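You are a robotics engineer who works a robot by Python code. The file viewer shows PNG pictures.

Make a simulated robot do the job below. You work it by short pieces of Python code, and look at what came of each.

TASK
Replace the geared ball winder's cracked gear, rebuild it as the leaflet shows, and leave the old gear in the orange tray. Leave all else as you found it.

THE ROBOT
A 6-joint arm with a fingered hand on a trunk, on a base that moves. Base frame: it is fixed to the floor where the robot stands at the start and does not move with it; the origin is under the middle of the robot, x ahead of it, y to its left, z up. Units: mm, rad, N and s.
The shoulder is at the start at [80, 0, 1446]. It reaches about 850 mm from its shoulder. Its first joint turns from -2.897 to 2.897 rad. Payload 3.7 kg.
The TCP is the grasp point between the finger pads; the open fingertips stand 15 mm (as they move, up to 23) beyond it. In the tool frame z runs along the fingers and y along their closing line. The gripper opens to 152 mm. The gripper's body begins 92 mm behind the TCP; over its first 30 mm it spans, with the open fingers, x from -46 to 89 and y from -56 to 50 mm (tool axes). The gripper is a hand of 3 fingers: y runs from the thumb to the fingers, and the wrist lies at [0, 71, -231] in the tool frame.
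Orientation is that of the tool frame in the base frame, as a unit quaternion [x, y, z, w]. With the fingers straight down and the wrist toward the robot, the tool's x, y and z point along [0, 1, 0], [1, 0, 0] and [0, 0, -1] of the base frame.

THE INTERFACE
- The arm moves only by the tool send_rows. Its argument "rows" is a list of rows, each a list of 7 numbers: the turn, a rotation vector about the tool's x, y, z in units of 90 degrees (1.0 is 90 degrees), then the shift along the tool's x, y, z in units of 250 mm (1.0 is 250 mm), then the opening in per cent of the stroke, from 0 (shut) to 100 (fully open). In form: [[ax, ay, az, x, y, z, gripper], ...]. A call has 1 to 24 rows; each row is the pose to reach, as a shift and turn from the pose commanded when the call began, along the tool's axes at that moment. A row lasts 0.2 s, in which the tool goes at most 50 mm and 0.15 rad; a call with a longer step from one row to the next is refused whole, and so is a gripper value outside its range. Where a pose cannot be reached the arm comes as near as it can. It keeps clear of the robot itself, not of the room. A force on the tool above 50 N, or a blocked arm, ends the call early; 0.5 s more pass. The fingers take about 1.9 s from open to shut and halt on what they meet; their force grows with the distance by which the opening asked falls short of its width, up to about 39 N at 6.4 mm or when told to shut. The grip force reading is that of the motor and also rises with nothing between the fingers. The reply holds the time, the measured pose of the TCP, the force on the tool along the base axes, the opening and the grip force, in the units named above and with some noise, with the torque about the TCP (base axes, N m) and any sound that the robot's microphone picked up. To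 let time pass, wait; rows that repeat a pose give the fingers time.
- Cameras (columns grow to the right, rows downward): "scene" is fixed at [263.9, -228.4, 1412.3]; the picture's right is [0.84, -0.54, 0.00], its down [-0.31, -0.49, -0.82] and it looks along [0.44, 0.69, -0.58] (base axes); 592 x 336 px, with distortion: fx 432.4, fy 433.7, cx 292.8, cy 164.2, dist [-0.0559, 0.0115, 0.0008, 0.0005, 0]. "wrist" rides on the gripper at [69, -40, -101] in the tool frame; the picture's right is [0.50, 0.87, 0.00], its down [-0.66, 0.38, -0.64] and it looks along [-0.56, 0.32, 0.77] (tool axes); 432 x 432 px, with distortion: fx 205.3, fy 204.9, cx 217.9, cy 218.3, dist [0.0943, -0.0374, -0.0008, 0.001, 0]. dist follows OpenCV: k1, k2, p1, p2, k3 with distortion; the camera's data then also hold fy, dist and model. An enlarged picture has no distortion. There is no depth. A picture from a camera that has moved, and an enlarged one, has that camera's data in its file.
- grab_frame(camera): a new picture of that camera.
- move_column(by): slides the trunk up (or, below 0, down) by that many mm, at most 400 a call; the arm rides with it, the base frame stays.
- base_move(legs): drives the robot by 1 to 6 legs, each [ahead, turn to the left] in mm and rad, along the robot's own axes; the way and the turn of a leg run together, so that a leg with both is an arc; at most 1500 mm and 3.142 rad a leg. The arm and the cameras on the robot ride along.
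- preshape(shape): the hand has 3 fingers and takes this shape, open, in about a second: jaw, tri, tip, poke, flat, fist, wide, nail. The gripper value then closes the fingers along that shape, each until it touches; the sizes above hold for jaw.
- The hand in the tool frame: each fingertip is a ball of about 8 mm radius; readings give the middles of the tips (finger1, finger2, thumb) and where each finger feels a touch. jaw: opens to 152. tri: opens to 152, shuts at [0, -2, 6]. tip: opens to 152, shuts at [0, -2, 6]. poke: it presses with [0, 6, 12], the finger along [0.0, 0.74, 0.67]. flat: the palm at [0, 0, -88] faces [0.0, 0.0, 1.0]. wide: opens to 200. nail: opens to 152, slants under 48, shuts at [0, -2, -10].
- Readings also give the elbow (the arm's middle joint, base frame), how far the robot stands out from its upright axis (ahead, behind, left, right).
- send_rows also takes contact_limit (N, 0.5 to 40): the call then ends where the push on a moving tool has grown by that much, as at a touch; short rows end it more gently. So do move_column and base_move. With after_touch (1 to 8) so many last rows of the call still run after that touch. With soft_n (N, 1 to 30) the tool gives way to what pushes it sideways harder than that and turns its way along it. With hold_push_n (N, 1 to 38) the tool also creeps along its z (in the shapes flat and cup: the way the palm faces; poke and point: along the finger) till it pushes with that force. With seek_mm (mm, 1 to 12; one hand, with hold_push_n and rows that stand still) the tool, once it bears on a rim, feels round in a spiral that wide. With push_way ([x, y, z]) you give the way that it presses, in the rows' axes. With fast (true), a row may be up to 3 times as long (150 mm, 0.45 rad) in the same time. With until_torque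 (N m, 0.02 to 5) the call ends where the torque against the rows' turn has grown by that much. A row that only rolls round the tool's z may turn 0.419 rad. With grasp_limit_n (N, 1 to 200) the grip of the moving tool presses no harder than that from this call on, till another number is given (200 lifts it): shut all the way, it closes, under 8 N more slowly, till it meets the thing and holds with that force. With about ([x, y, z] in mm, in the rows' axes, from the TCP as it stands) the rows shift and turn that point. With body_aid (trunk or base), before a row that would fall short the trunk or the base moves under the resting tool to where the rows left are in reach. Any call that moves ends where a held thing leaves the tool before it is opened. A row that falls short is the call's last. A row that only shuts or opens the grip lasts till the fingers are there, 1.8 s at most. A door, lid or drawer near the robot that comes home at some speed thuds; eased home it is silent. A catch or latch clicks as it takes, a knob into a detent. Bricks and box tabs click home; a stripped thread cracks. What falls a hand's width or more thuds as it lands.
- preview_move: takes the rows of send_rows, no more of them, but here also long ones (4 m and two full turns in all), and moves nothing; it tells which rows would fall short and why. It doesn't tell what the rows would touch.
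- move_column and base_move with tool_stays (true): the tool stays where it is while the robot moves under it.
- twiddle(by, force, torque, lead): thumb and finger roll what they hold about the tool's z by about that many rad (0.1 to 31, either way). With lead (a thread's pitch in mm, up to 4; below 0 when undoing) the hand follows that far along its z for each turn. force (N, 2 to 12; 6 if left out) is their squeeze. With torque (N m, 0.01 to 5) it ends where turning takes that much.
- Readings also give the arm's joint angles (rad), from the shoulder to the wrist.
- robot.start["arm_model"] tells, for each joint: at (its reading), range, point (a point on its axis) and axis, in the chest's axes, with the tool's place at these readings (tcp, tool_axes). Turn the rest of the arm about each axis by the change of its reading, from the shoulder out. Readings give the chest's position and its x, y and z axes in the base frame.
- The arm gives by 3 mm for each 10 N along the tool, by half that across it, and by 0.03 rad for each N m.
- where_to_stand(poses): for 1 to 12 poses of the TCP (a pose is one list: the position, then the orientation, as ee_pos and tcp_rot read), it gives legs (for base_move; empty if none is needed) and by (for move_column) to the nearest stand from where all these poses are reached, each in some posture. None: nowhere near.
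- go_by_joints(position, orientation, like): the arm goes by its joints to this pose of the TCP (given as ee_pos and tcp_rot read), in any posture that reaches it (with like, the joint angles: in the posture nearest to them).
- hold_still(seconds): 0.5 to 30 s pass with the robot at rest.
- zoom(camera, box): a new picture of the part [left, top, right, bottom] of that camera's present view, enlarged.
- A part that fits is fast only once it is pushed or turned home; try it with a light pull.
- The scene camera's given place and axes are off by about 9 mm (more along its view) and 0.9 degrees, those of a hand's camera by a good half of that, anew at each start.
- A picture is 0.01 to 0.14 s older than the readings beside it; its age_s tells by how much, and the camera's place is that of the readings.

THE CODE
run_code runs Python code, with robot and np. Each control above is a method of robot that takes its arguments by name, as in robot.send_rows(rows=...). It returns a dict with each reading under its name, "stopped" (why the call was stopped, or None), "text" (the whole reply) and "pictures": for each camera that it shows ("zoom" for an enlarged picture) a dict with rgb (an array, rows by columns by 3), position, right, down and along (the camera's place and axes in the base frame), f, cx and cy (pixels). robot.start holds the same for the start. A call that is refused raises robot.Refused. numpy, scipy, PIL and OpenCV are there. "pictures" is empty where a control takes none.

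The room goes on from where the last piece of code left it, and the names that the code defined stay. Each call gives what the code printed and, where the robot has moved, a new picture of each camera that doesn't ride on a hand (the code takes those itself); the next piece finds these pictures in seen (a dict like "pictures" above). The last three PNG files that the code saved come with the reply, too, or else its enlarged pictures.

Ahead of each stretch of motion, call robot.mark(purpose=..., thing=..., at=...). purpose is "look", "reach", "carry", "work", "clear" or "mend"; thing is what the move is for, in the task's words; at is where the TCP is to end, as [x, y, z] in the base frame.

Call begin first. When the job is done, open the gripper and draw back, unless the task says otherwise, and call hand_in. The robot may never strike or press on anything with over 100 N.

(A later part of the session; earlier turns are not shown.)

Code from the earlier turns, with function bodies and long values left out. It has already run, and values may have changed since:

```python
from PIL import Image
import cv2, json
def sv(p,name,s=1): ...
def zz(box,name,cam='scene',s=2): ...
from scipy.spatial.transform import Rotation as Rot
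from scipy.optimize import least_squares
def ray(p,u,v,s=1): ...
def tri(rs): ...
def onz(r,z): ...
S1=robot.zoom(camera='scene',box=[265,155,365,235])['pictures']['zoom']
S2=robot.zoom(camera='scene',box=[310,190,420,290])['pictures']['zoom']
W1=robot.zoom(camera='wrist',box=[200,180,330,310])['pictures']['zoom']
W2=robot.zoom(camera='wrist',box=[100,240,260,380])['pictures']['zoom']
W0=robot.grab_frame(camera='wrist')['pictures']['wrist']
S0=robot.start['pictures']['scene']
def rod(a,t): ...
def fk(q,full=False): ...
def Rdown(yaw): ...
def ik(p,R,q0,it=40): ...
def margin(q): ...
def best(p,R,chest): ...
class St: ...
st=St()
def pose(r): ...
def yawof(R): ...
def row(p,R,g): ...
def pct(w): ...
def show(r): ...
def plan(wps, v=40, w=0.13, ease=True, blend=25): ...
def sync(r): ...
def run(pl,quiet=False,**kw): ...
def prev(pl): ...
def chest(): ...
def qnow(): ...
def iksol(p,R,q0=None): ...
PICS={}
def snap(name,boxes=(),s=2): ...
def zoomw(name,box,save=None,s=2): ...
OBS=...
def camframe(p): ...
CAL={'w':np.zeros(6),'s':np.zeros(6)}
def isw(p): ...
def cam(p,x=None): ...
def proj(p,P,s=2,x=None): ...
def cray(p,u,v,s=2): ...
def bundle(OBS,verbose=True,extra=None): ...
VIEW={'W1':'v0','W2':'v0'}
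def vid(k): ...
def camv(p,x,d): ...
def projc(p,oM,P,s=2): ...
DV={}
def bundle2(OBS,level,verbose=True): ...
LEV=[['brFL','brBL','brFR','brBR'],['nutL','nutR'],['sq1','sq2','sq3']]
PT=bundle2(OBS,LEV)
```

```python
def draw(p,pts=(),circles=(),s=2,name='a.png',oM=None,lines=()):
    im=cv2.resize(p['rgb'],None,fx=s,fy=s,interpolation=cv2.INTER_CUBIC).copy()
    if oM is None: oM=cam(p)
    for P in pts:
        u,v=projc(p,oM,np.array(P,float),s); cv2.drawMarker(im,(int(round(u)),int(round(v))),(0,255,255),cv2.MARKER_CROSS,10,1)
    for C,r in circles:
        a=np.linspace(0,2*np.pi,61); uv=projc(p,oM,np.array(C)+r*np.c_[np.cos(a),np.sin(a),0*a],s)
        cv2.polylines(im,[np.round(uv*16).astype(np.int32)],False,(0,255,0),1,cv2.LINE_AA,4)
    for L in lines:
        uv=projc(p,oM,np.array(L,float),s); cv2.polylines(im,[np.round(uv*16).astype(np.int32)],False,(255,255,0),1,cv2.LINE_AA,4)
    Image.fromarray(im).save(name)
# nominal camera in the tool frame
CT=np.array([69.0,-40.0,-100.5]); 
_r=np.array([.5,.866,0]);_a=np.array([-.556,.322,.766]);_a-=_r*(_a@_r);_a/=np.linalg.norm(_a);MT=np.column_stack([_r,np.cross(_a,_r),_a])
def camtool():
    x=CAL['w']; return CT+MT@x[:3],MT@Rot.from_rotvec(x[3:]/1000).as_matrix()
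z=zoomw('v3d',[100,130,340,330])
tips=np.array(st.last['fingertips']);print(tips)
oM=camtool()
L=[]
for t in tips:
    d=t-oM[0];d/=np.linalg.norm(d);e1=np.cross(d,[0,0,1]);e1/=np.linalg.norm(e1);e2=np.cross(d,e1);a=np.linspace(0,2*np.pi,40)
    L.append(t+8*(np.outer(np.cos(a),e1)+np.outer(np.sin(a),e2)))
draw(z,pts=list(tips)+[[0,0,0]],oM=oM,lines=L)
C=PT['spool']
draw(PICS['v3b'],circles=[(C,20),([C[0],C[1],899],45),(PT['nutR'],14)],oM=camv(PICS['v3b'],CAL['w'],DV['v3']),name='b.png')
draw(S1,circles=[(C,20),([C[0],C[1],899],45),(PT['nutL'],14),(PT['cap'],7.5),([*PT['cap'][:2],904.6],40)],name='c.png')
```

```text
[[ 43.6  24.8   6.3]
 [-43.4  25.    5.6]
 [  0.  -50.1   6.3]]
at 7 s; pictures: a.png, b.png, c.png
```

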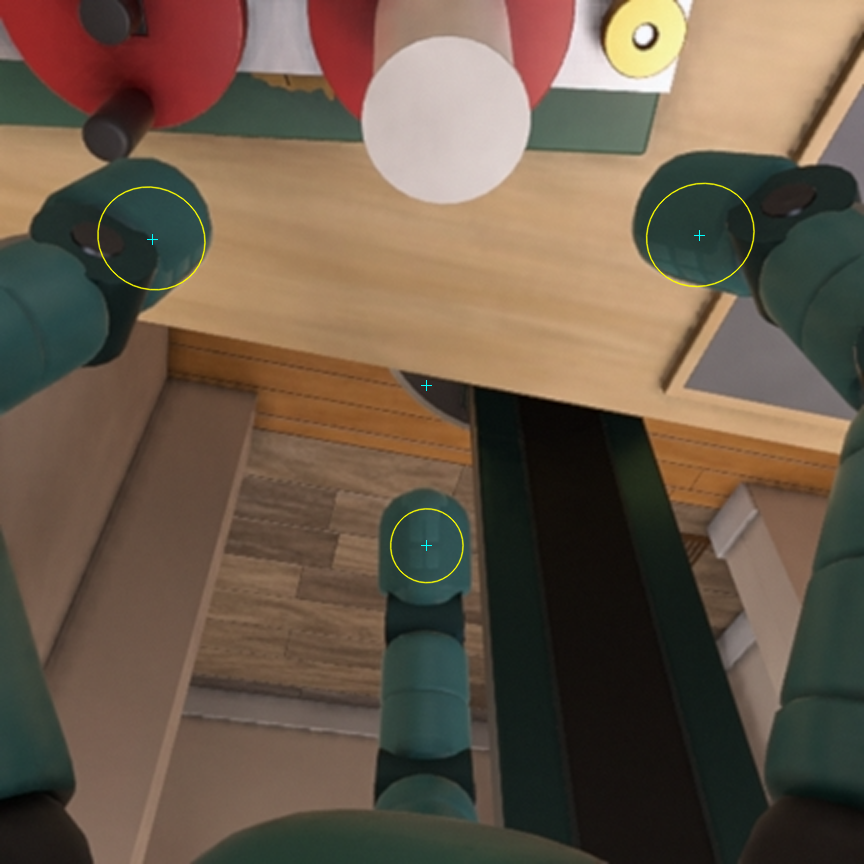

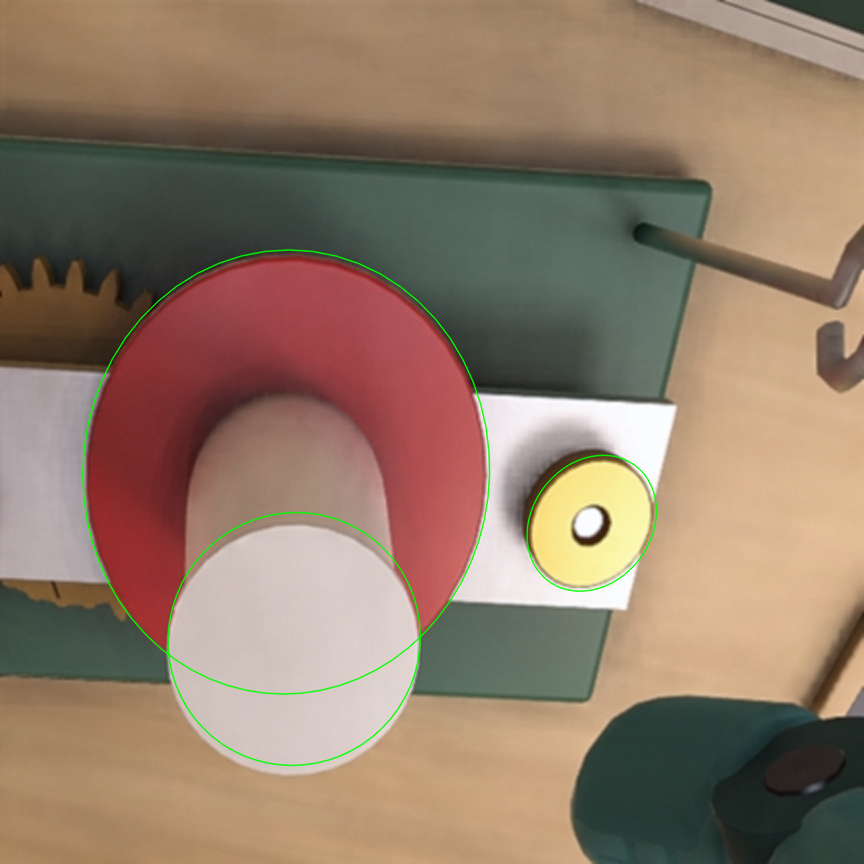

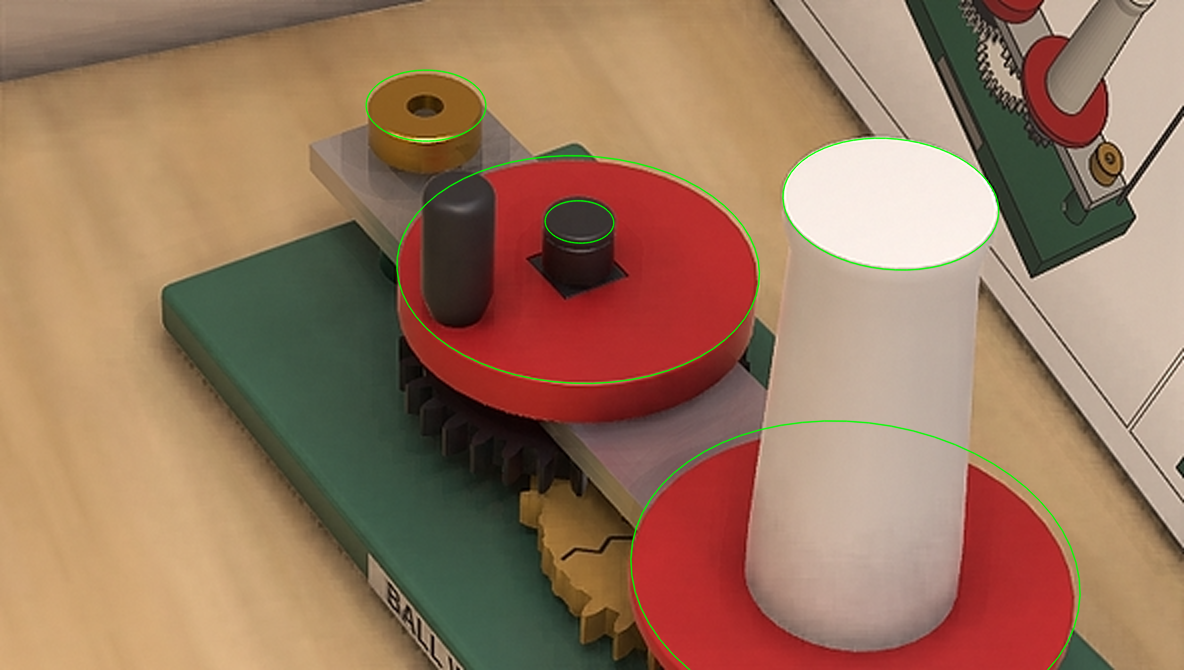

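```python
from scipy.ndimage import map_coordinates, gaussian_filter
def edges(p,oM,P,Tn,rad=6,sig=0.8,chan=None):
    # P: 3D points, Tn: tangents; returns edge pixels (s=1), normals, strength
    if '_f' not in p: p['_f']=gaussian_filter(p['rgb'].astype(float),(sig,sig,0))
    uv=projc(p,oM,P,1); t=projc(p,oM,P+Tn*0.1,1)-uv; t/=np.linalg.norm(t,axis=1)[:,None]; n=np.c_[-t[:,1],t[:,0]]
    k=np.arange(-rad-1,rad+1.01,0.25)
    prof=0
    for a in(-1,0,1):
        xy=uv[:,None]+n[:,None]*k[None,:,None]+a*t[:,None]
        prof=prof+np.stack([map_coordinates(p['_f'][...,c],[xy[...,1],xy[...,0]],order=1,mode='nearest') for c in range(3)],-1)/3
    d=prof[:,8:]-prof[:,:-8]; kk=k[4:-4]
    g=np.linalg.norm(d,axis=2) if chan is None else np.abs(d@np.array(chan))
    j=g.argmax(1); s=g[np.arange(len(g)),j]
    off=np.array([ (lambda w,x:(w*x).sum()/max(w.sum(),1e-9))(np.maximum(g[i,max(0,a-5):a+6]-0.6*g[i,a],0),kk[max(0,a-5):a+6]) for i,a in enumerate(j)])
    H,W=p['rgb'].shape[:2]
    ok=(uv[:,0]>3)&(uv[:,0]<W-4)&(uv[:,1]>3)&(uv[:,1]<H-4)&(j>0)&(j<len(kk)-1)&(s>6)
    return uv+n*off[:,None],n,ok
def circ(x,a): return np.c_[x[0]+x[3]*np.cos(a),x[1]+x[3]*np.sin(a),x[2]+0*a]
def fitcirc(views,x0,free='xyr',rads=(7,4,2.5),chan=None,verbose=True):
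    # views: (pic,oM,arc or None)
    x=np.array(x0,float);idx=['xyzr'.index(c) for c in free]
    for rad in rads:
        E=[]
        for p,oM,arc in views:
            a=np.radians(np.concatenate([np.arange(a0,a1,4.) for a0,a1 in (arc or [(0,360)])]))
            e,n,ok=edges(p,oM,circ(x,a),np.c_[-np.sin(a),np.cos(a),0*a],rad,chan=chan);E.append((p,oM,a[ok],e[ok],n[ok]))
        def f(y):
            xx=x.copy();xx[idx]=y
            return np.concatenate([((projc(p,oM,circ(xx,a),1)-e)*n).sum(1) for p,oM,a,e,n in E])
        s=least_squares(f,x[idx],loss='cauchy',f_scale=0.5);x[idx]=s.x
    if verbose: print('circle',x,'n',len(s.fun),'med',np.median(np.abs(s.fun)).round(2))
    return x
def V(k,arc=None): 
    p=PICS[k]
    return (p,camv(p,CAL['w'],DV.get(vid(k),np.zeros(6))) if isw(p) else cam(p),arc)
sp=fitcirc([V('v1b'),V('v2b'),V('v3b'),V('S1')],[*PT['spool'],20],'xyzr')
pl_=fitcirc([V('v1b'),V('v2b',[(-130,130)]),V('v3b',[(-120,120)])],[627,176,898,44],'xyzr')
cr=fitcirc([V('v1a',[(60,160),(200,300)]),V('v2a',[(10,160),(200,270)]),V('v3a',[(20,160),(200,250)])],[631.8,281.2,904.6,39.5],'xyr')
cp=fitcirc([V('v1a'),V('v2a'),V('v3a'),V('S1')],[631.8,281.2,917,7.3],'xyzr',rads=(3,2))
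oM=camtool()
def fingerpt(p,u,v,ang,off):
    q=dict(p);q['position']=oM[0];q['right'],q['down'],q['along']=oM[1].T
    o,d=ray(q,u,v,2); e=np.array([np.cos(ang),np.sin(ang),0]);n=np.array([-e[1],e[0],0]); n*=np.sign(n@o)
    P=o+d*(off-n@o)/(n@d); return P@e,P[2]
for u,v,a in [(115,405,30),(253,352,30),(737,403,-90),(639,331,-90)]: print(fingerpt(PICS['v3'],u,v,np.radians(a),10))
for u,v,a in [(110,405,30),(135,300,30),(759,403,-90),(729,299,-90)]: print(fingerpt(W0,u,v,np.radians(a),10))
print('eye',tri([cray(PICS['v3c'],416,318),cray(PICS['v2b'],776,290),cray(S2,884,50)]), tri([cray(PICS['v3c'],374,328),cray(PICS['v2b'],745,293),cray(S2,863,118)]))
print(onz(cray(PICS['v3c'],415,258),982),onz(cray(PICS['v3c'],375,402),982))
```

```text
circle [626.25 176.69 993.54  19.92] n 343 med 0.18
circle [626.67 176.59 895.88  44.85] n 193 med 0.19
circle [631.74 280.19 904.6   40.17] n 148 med 0.24
circle [631.46 281.34 917.79   7.68] n 343 med 0.31
(np.float64(-434.1197804407618), np.float64(311.57559813018594))
(np.float64(-154.94954337764176), np.float64(183.6221555414259))
(np.float64(-330.90394753347016), np.float64(238.79746553805552))
(np.float64(-231.2596613033328), np.float64(296.2201880666576))
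(np.float64(-461.7910691135509), np.float64(331.17335120024853))
(np.float64(2926.63301286501), np.float64(-3596.3638989449596))
(np.float64(-422.78973231408594), np.float64(303.6658738619475))
(np.float64(21249.124072779392), np.float64(-26456.728348944514))
eye (array([674.66,  97.16, 990.38]), array([1.62, 1.69, 0.64])) (array([671.86,  96.37, 972.15]), array([1.01, 1.02, 0.24]))
[683.13  97.87 982.  ] [662.24  97.69 982.  ]
at 7 s; pictures: none, as the robot has not moved
```

```python
for u,v,a in [(115,405,-90),(253,352,-90),(737,403,30),(639,331,30)]: print(np.round(fingerpt(PICS['v3'],u,v,np.radians(a),10),1))
for u,v,a in [(110,405,-90),(135,300,-90),(759,403,30),(729,299,30)]: print(np.round(fingerpt(W0,u,v,np.radians(a),10),1))
# mat outline
for k,uv in [('v3',(578,436)),('v3',(860,495)),('v3',(840,10)),('v3',(650,312)),('v2',(565,398)),('v2',(860,455)),('v2',(775,5))]:
    p,oM_,_=V(k);q=dict(p);q['position']=oM_[0];q['right'],q['down'],q['along']=oM_[1].T
    print(onz(ray(q,*uv,2),850))
print([onz(cray(W2,*uv),850) for uv in [(268,200),(441,555),(300,600),(205,680),(150,640)]])
print([onz(cray(S0,*uv,1),848) for uv in [(527,283),(380,333),(441,292),(532,263)]])
zz([370,240,592,336],'a.png');
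```

```text
[ 67.1 -44.1]
[ 55.1 -14. ]
[ 64.9 -42.4]
[60.8 -9.9]
[ 67.6 -44.5]
[ 78.9 -14.2]
[ 67.2 -44.1]
[ 77.6 -13.2]
[428.06  39.39 850.  ]
[ 345.78 -275.41  850.  ]
[722.06 -32.97 850.  ]
[555.61  12.11 850.  ]
[429.92  35.86 850.  ]
[ 344.39 -329.49  850.  ]
[731.01 -33.83 850.  ]
[array([431.34,  39.89, 850.  ]), array([ 666.13, -290.89,  850.  ]), array([ 605.59, -417.69,  850.  ]), array([ 591.91, -622.04,  850.  ]), array([ 527.75, -554.56,  850.  ])]
[array([824.88, -52.73, 848.  ]), array([564.  ,   9.88, 848.  ]), array([693.39,  12.13, 848.  ]), array([870.11, -31.82, 848.  ])]
at 7 s; pictures: a.png
```

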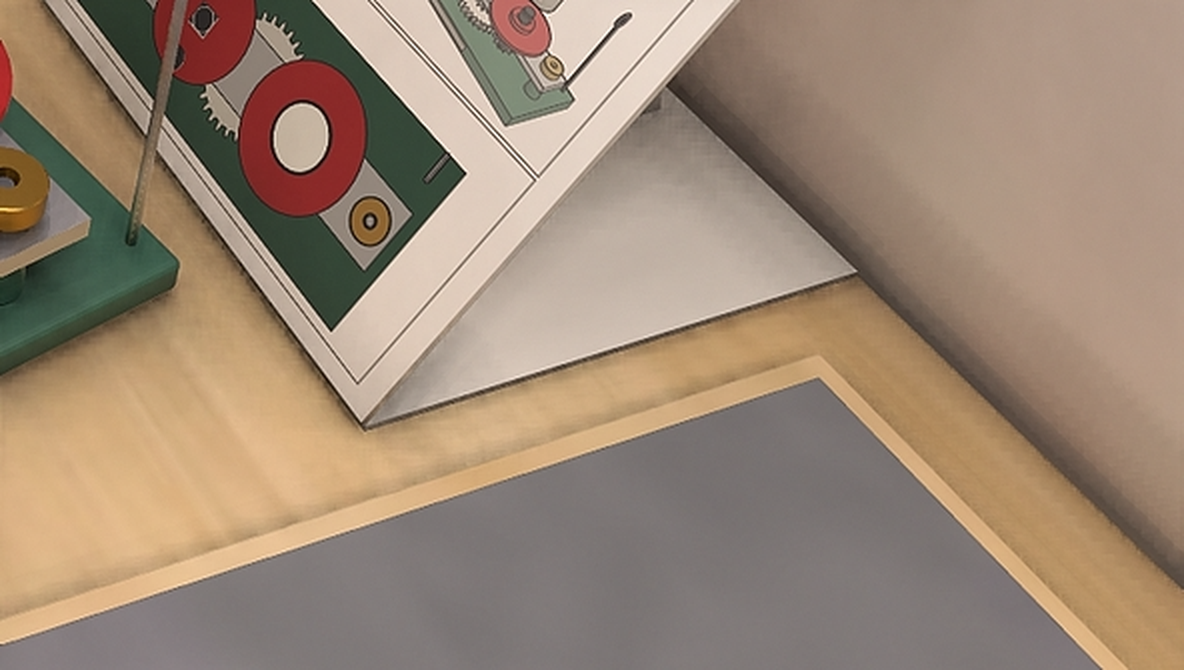

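```python
st.p=np.array([610.2,180.5,1069.5]);st.R=Rdown(-120)
LOG=[]
_run=run
def run(pl,quiet=False,**kw):
    r=_run(pl,quiet,**kw); LOG.append((st.p.copy(),pose(r)[0],r['stopped'])); return r
robot.mark(purpose='reach',thing='spool',at=[626,177,968])
pl=plan([((626.3,176.7,1025),-120,pct(70)),((626.3,176.7,968),-120,pct(62))],v=25)
r=run(pl)
snap('v4');zoomw('v4a',[10,20,190,200]);zoomw('v4b',[130,50,310,290],'b.png');zoomw('v4c',[250,20,430,200])
sv(PICS['v4'],'a.png',2);print(r['fingertips'])
```

```text
t 8.7 p [626.6 176.3 968.3] yaw -119.8 tilt [-0.08  0.14] F [0.4, -0.7, 0.1] T [0.03, 0.04, 0.03] w 60.5 gf 0.0 stop: None
[[34.3, 19.7, 6.1], [-33.7, 20.3, 5.8], [0.5, -39.2, 5.6]]
at 9 s; pictures: scene, b.png, a.png
```

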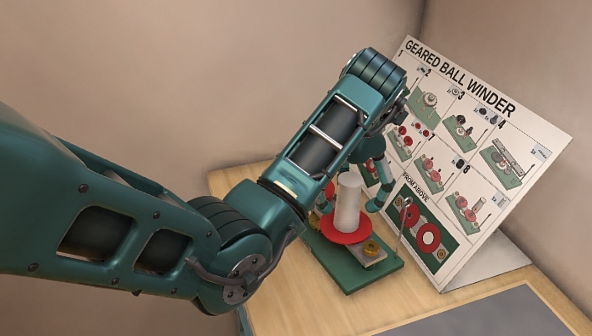

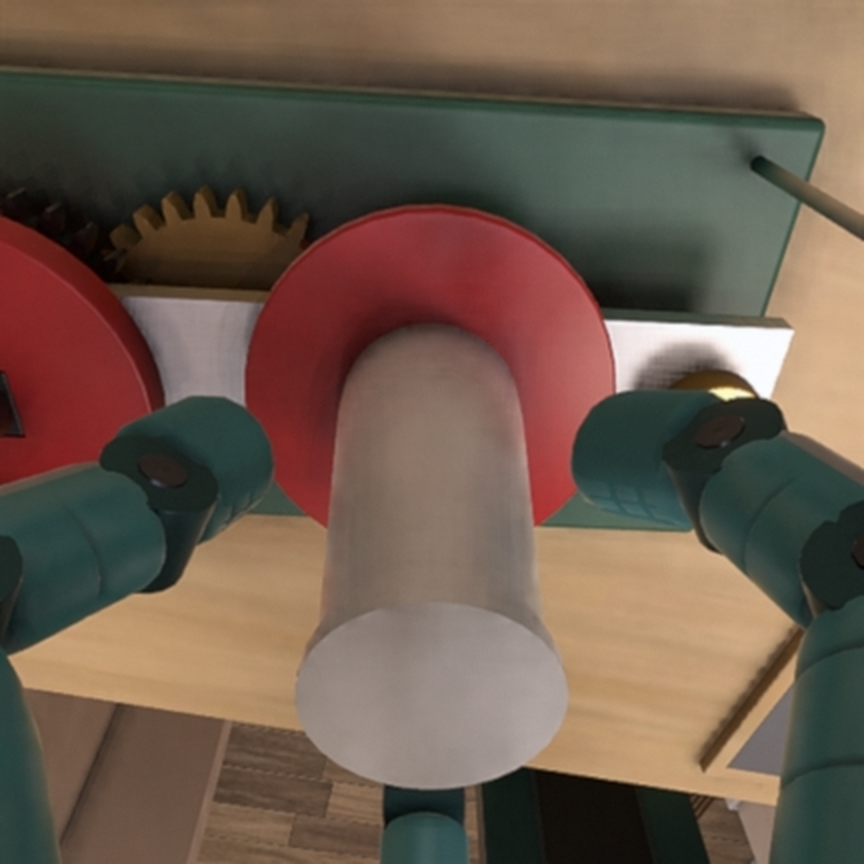

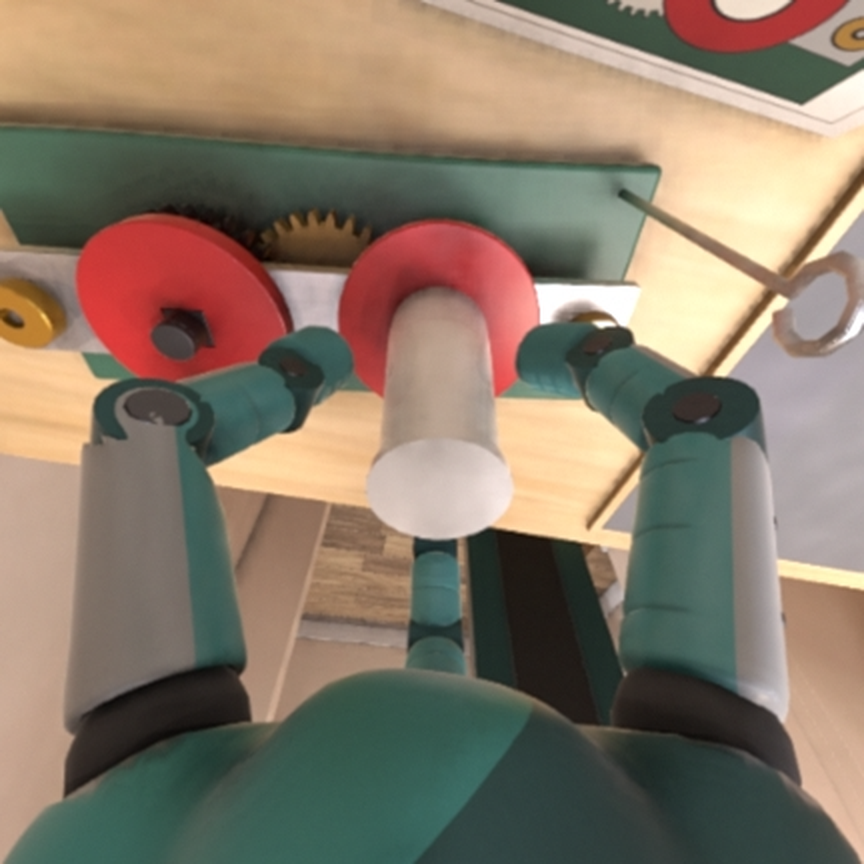

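```python
def Vc(k,arc=None,p=None,R=None):
    # camera from the commanded pose stored with the picture
    q=PICS[k]; p,R=q['cmd'] if p is None else (p,R); o,M=camtool(); return (q,(p+R@o,R@M),arc)
_snap,_zoomw=snap,zoomw
def snap(name,save=None):
    w=_snap(name); w['cmd']=(st.p.copy(),st.R.copy())
    if save: sv(w,save,2)
    return w
def zoomw(name,box,save=None,s=2):
    z=_zoomw(name,box,save,s); z['cmd']=(st.p.copy(),st.R.copy()); return z
for k in('v4','v4a','v4b','v4c'): PICS[k]['cmd']=(st.p.copy(),st.R.copy())
a=fitcirc([Vc('v4b')],sp,'xyz',rads=(12,6,3))
b=fitcirc([Vc('v4b',[(-100,100)])],pl_,'xyz',rads=(12,6,3))
robot.mark(purpose='reach',thing='spool',at=[626,176,968])
r=run([(st.p+[0,-0.7,0],st.R,pct(48)),(st.p+[0,-0.7,0],st.R,0),(st.p+[0,-0.7,0],st.R,0)],grasp_limit_n=22)
print(r['text'])
zoomw('v5b',[130,50,310,290],'b.png');snap('v5')
a=fitcirc([Vc('v5b')],sp,'xyz',rads=(12,6,3))
b=fitcirc([Vc('v5b',[(-90,90)])],pl_,'xyz',rads=(12,6,3))
```

```text
circle [625.92 175.93 993.53  19.92] n 87 med 0.12
circle [626.8  175.75 895.01  44.85] n 45 med 0.19
t 10.4 p [626.4 176.4 968.7] yaw -119.8 tilt [0.06 0.22] F [-0.4, -1.1, -0.3] T [0.02, 0.01, -0.01] w 39.2 gf 22.3 stop: None
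time: 10.4
ee_pos: [626.4, 176.4, 968.7]
tcp_rot: [0.966, -0.257, 0.0, -0.002]
wrist_force: [-0.4, -1.1, -0.3]
mean force: [0.4, 0.01, -0.05]
ft_torque: [0.02, 0.01, -0.01]
grip_width: 39.2
gripper_force: 22.3
shape: jaw
fingertips: [[21.5, 13.2, 5.2], [-22.3, 13.0, 5.2], [-0.2, -24.8, 4.8]]
touch: [[17.1, 10.3, 5.9], [-18.0, 9.9, 4.2], [-0.8, -19.9, 5.0]]
joint angles: [-0.255, 0.552, 0.0, 1.51, 0.48, -1.532, 2.459]
elbow: [351.2, 54.3, 1103.5]
joints allow a turn about the tool's z of: [0.524, -1.047]
trunk travel left (down, up): [-736.0, 104.0]
robot x, y, heading: [67.6, 0.5, 0.001]
stands out: [667.0, 268.0, 304.0, 304.0]
chest position: [70.5, -0.7, 1378.2]
chest axes: [[1.0, 0.0001, -0.0001], [-0.0001, 1.0, -0.0001], [0.0001, 0.0001, 1.0]]
circle [622.15 177.35 993.14  19.92] n 88 med 0.66
circle [626.25 175.48 895.22  44.85] n 45 med 0.25
at 10 s; pictures: scene, b.png
```

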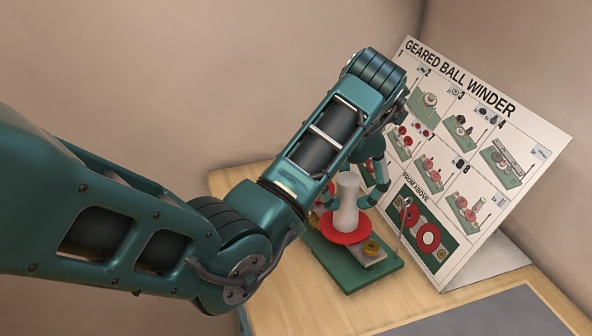

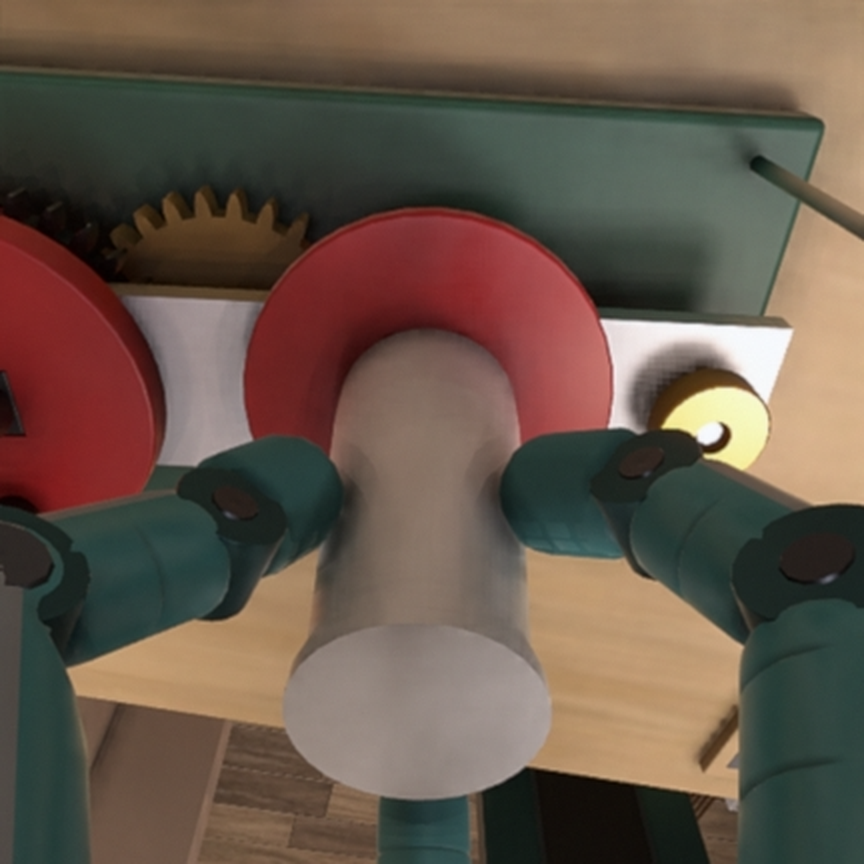

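```python
robot.mark(purpose='work',thing='spool',at=[628.5,175.5,985])
p0=np.array([628.6,175.4,968])
r=run([(p0+[0,0,dz],st.R,0) for dz in (0.5,3,6,9,13,17)],contact_limit=22)
print(r['fingertips'],r.get('touch'))
zoomw('v6b',[130,50,310,290],'b.png');snap('v6')
zz([300,160,420,280],'a.png');
```

```text
t 12.0 p [628.6 176.6 984.5] yaw -119.8 tilt [0.03 0.11] F [0.1, -0.5, 0.5] T [-0.02, 0.0, 0.0] w 39.2 gf 22.1 stop: None
[[21.5, 13.2, 5.2], [-22.3, 13.0, 5.2], [-0.2, -24.8, 4.8]] [[17.6, 10.4, 5.0], [-17.9, 9.6, 4.1], [-0.5, -19.9, 5.2]]
at 12 s; pictures: scene, b.png, a.png
```

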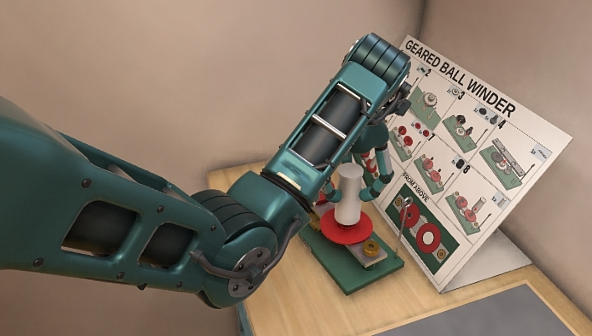

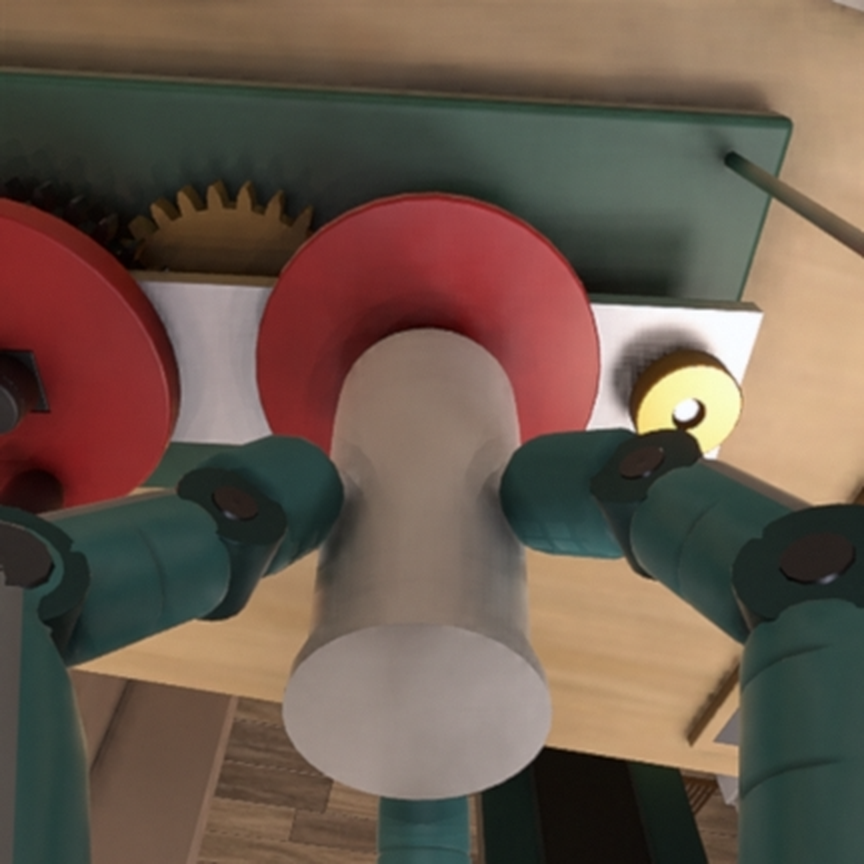

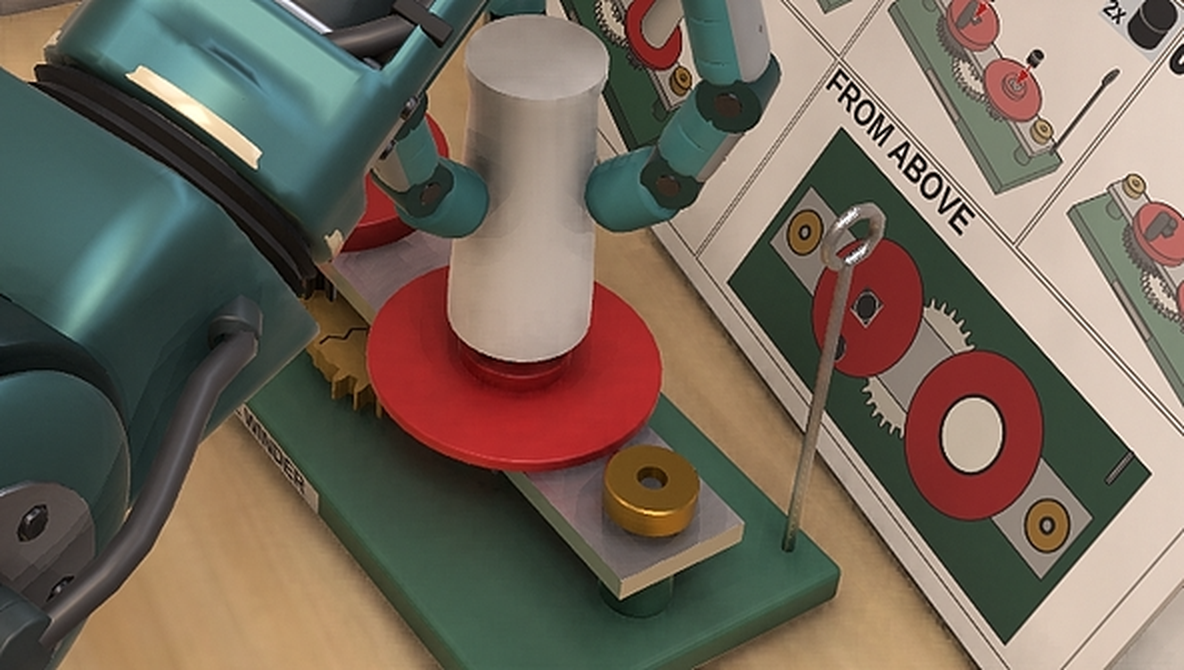

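```python
for z,yaw in [(860,-120),(940,-120),(940,-135),(1010,-135)]:
    print('z',z,'yaw',yaw,'  x=',list(range(440,720,50)))
    for y in (0,-70,-140,-210,-280):
        out=[]
        for x in range(440,720,50):
            q,ok=iksol((x,y,z),Rdown(yaw)); out.append('%5.2f'%margin(q) if ok else '  -- ')
        print('%5d'%y,*out)
```

```text
z 860 yaw -120   x= [440, 490, 540, 590, 640, 690]
    0  0.35  0.38  0.43  0.50  0.59  0.74
  -70  0.21  0.27  0.34  0.42  0.53  0.61
 -140  0.10  0.18  0.27  0.37  0.51   -- 
 -210  0.04  0.14  0.24  0.37  0.47   -- 
 -280  0.03  0.14  0.27  0.47   --    -- 
z 940 yaw -120   x= [440, 490, 540, 590, 640, 690]
    0  0.10  0.15  0.20  0.28  0.37  0.49
  -70   --   0.05  0.12  0.21  0.31  0.45
 -140   --    --   0.06  0.16  0.28  0.45
 -210   --    --   0.03  0.15  0.30   -- 
 -280   --    --   0.05  0.19  0.40   -- 
z 940 yaw -135   x= [440, 490, 540, 590, 640, 690]
    0  0.24  0.27  0.32  0.39  0.48  0.59
  -70  0.12  0.18  0.25  0.33  0.43  0.56
 -140  0.03  0.11  0.20  0.29  0.40  0.55
 -210   --   0.07  0.17  0.27  0.41  0.60
 -280   --   0.06  0.17  0.30  0.48   -- 
z 1010 yaw -135   x= [440, 490, 540, 590, 640, 690]
    0   --   0.04  0.11  0.19  0.29  0.41
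  -70   --    --   0.06  0.15  0.25  0.37
 -140   --    --   0.02  0.12  0.23  0.37
 -210   --    --   0.00  0.11  0.24  0.40
 -280   --    --   0.02  0.14  0.29  0.35
at 12 s; pictures: none, as the robot has not moved
```

```python
robot.mark(purpose='carry',thing='spool',at=[670,-170,920])
pl=plan([((628,176,1018),-120,0),((600,90,1018),-122,0),((640,-100,985),-132,0),((670,-170,960),-135,0),((670,-170,934),-135,0)],v=38,blend=18)
print(len(pl));t=robot.preview_move(rows=[row(*c_) for c_ in pl])['text'];print(t)
if 'would fall short' not in t:
    r=run(pl)
    snap('m1','a.png')
    def down(z,step=4,limit=3,**kw):
        n=int(np.ceil((st.p[2]-z)/step)); xy=st.p[:2].copy(); R=st.R.copy()
        r=run([(np.r_[xy,zz_],R,st.g) for zz_ in np.linspace(st.p[2],z,n+1)[1:]],contact_limit=limit,**kw)
        return r
    r=down(908); print(r['text'])
    snap('m2','b.png')
```

```text
13
every row is in reach
fingertips at the last pose, as now bent (base frame): [[678.0, -194.0, 928.0], [647.0, -163.0, 928.0], [689.0, -152.0, 928.0]]
t 15.1 p [ 671.8 -169.2  932.3] yaw -134.5 tilt [0.09 0.21] F [0.2, 0.2, -0.5] T [0.0, -0.01, -0.01] w 39.3 gf 22.4 stop: None
t 16.7 p [ 672.1 -169.3  920. ] yaw -135.0 tilt [0.19 0.17] F [1.0, 0.3, 1.0] T [0.01, 0.01, -0.02] w 38.9 gf 21.9 stop: stopped in row 6: the force on the tool changed by as much as was asked; the commanded pose now lies on the row's line, as far along as the tool got
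time: 16.7
ee_pos: [672.1, -169.3, 920.0]
tcp_rot: [0.924, -0.383, 0.001, -0.002]
wrist_force: [1.0, 0.3, 1.0]
ft_torque: [0.01, 0.01, -0.02]
grip_width: 38.9
gripper_force: 21.9
shape: jaw
fingertips: [[22.0, 12.6, 4.6], [-22.3, 13.0, 5.2], [-0.2, -24.8, 4.8]]
touch: [[16.8, 9.3, 4.9], [-18.5, 9.6, 4.3], [-0.6, -19.8, 5.5]]
joint angles: [0.436, 0.74, 0.0, 0.967, 0.658, -1.457, 1.927]
elbow: [380.2, -105.4, 1151.3]
joints allow a turn about the tool's z of: [0.873, -0.524]
trunk travel left (down, up): [-739.0, 101.0]
robot x, y, heading: [67.6, 0.5, 0.001]
stands out: [709.0, 268.0, 304.0, 304.0]
chest position: [70.7, -1.0, 1378.1]
chest axes: [[1.0, 0.0, -0.0003], [0.0, 1.0, 0.0002], [0.0003, -0.0002, 1.0]]
stopped in row 6: the force on the tool changed by as much as was asked; the commanded pose now lies on the row's line, as far along as the tool got
at 17 s; pictures: scene, a.png, b.png
```

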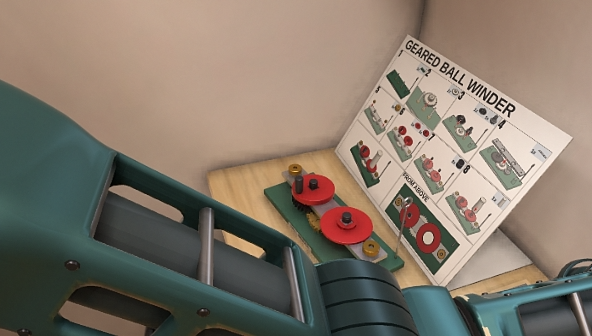

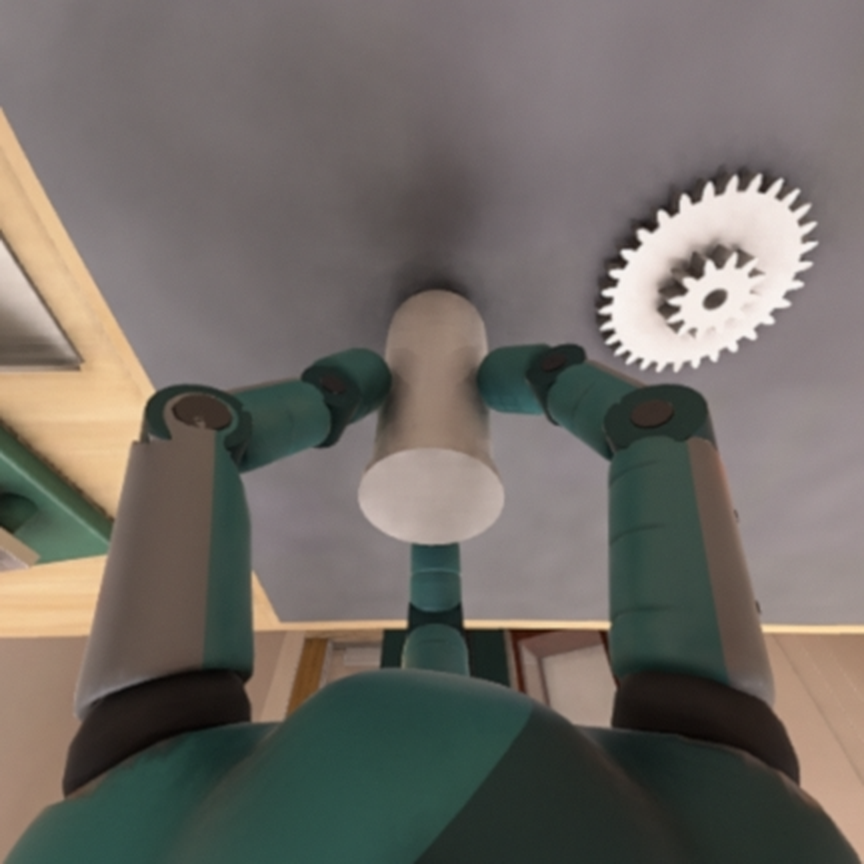

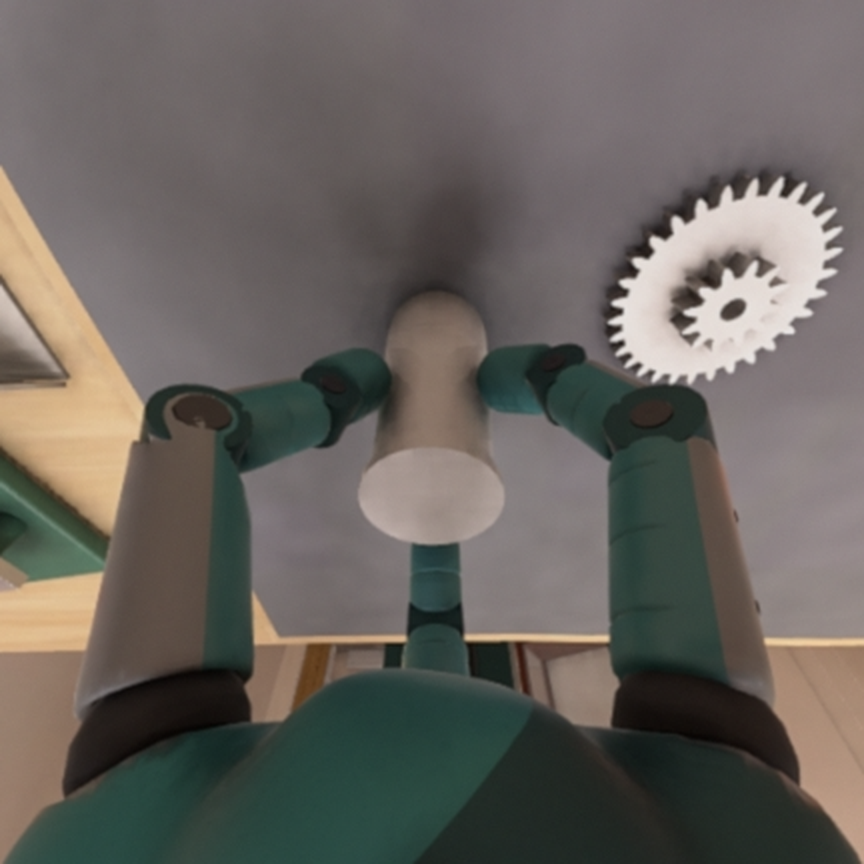

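```python
st.R=Rdown(-135)
zoomw('m2a',[290,70,432,212],'a.png')
PICS['S3']=zz([315,195,385,250],'b.png')
PICS['S4']=zz([280,160,345,215],'c.png')
c1=fitcirc([V('S3')],[626.7,176.6,918,7.6],'xyr',rads=(6,3,2))
zoomw('m2b',[150,190,290,290])
a=fitcirc([Vc('m2b')],[670,-169,945,19.92],'xyz',rads=(14,6,3))
```

```text
circle [626.82 176.44 918.     7.71] n 85 med 0.09
circle [ 669.64 -167.29  945.83   19.92] n 87 med 0.66
at 17 s; pictures: a.png, b.png, c.png
```

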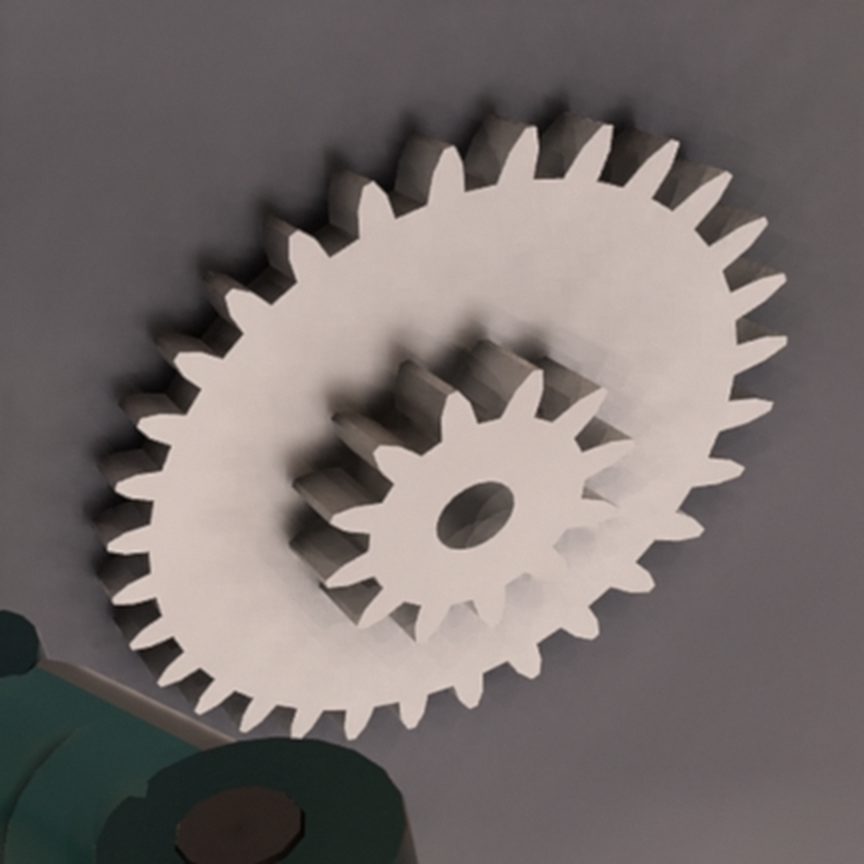

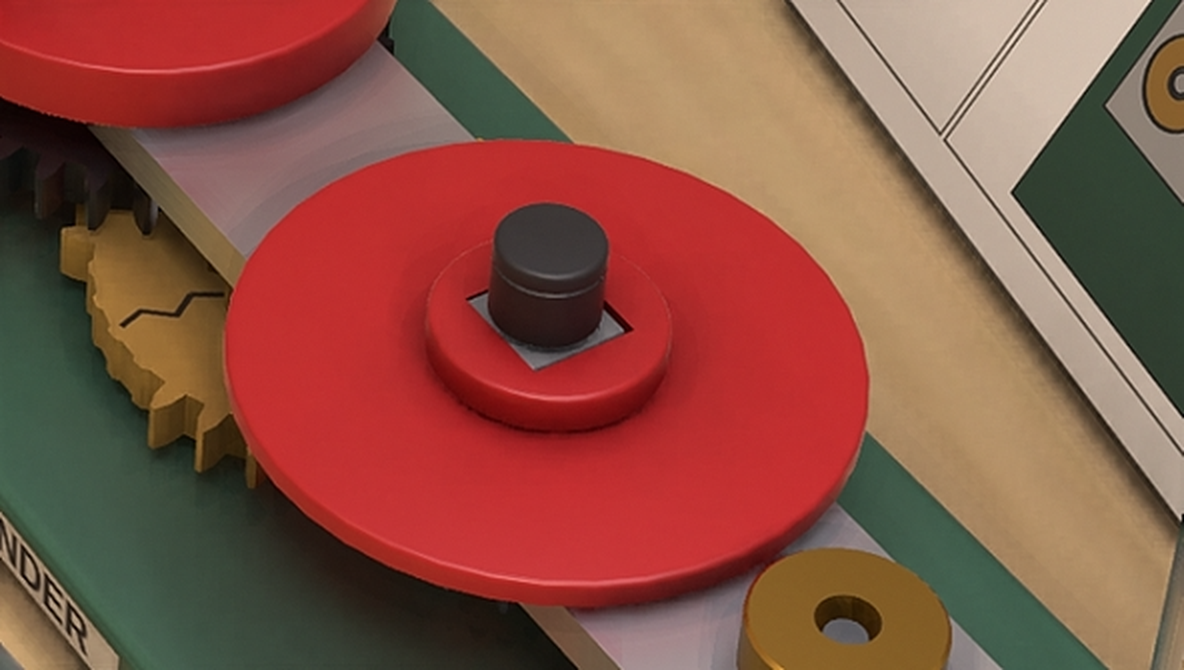

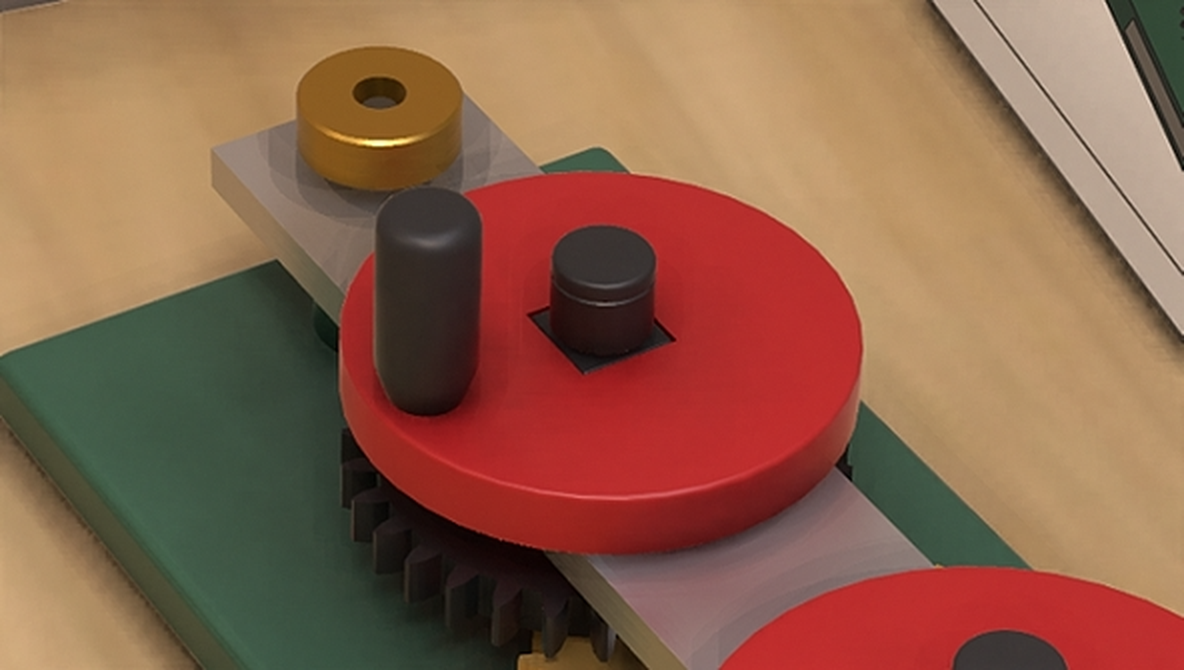

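```python
PARK={'spool':(st.p.copy(),-135)}
robot.mark(purpose='clear',thing='spool',at=[672,-169,980])
r=run([(st.p,st.R,pct(60))],quiet=True)
zoomw('m3b',[150,130,290,290])
a=fitcirc([Vc('m3b')],[671,-168,945,19.92],'xyz',rads=(14,6,3)); PARK['spooltop']=a
robot.mark(purpose='reach',thing='cap on the platter shaft',at=[628,176,948])
p=st.p
pl=plan([((p[0],p[1],985),-135,pct(60)),((590,60,995),-122,pct(45)),((612,160,975),-120,pct(36)),((628.5,175.6,962),-120,pct(34)),((628.5,175.6,946),-120,pct(34))],v=38,blend=15)
r=run(pl);print(r['fingertips'])
snap('v7','a.png');zoomw('v7a',[150,100,290,240],'b.png');zoomw('v7b',[0,80,170,250],'c.png');zoomw('v7c',[270,60,432,222])
```

```text
circle [ 670.15 -168.23  945.88   19.92] n 90 med 0.15
t 21.1 p [626.5 176.5 946.7] yaw -119.8 tilt [-0.22  0.06] F [0.3, -0.1, 0.6] T [-0.01, 0.04, -0.01] w 33.7 gf 0.0 stop: None
[[20.9, 11.9, 6.3], [-20.6, 12.2, 5.4], [0.4, -24.5, 6.3]]
at 21 s; pictures: scene, a.png, b.png, c.png
```

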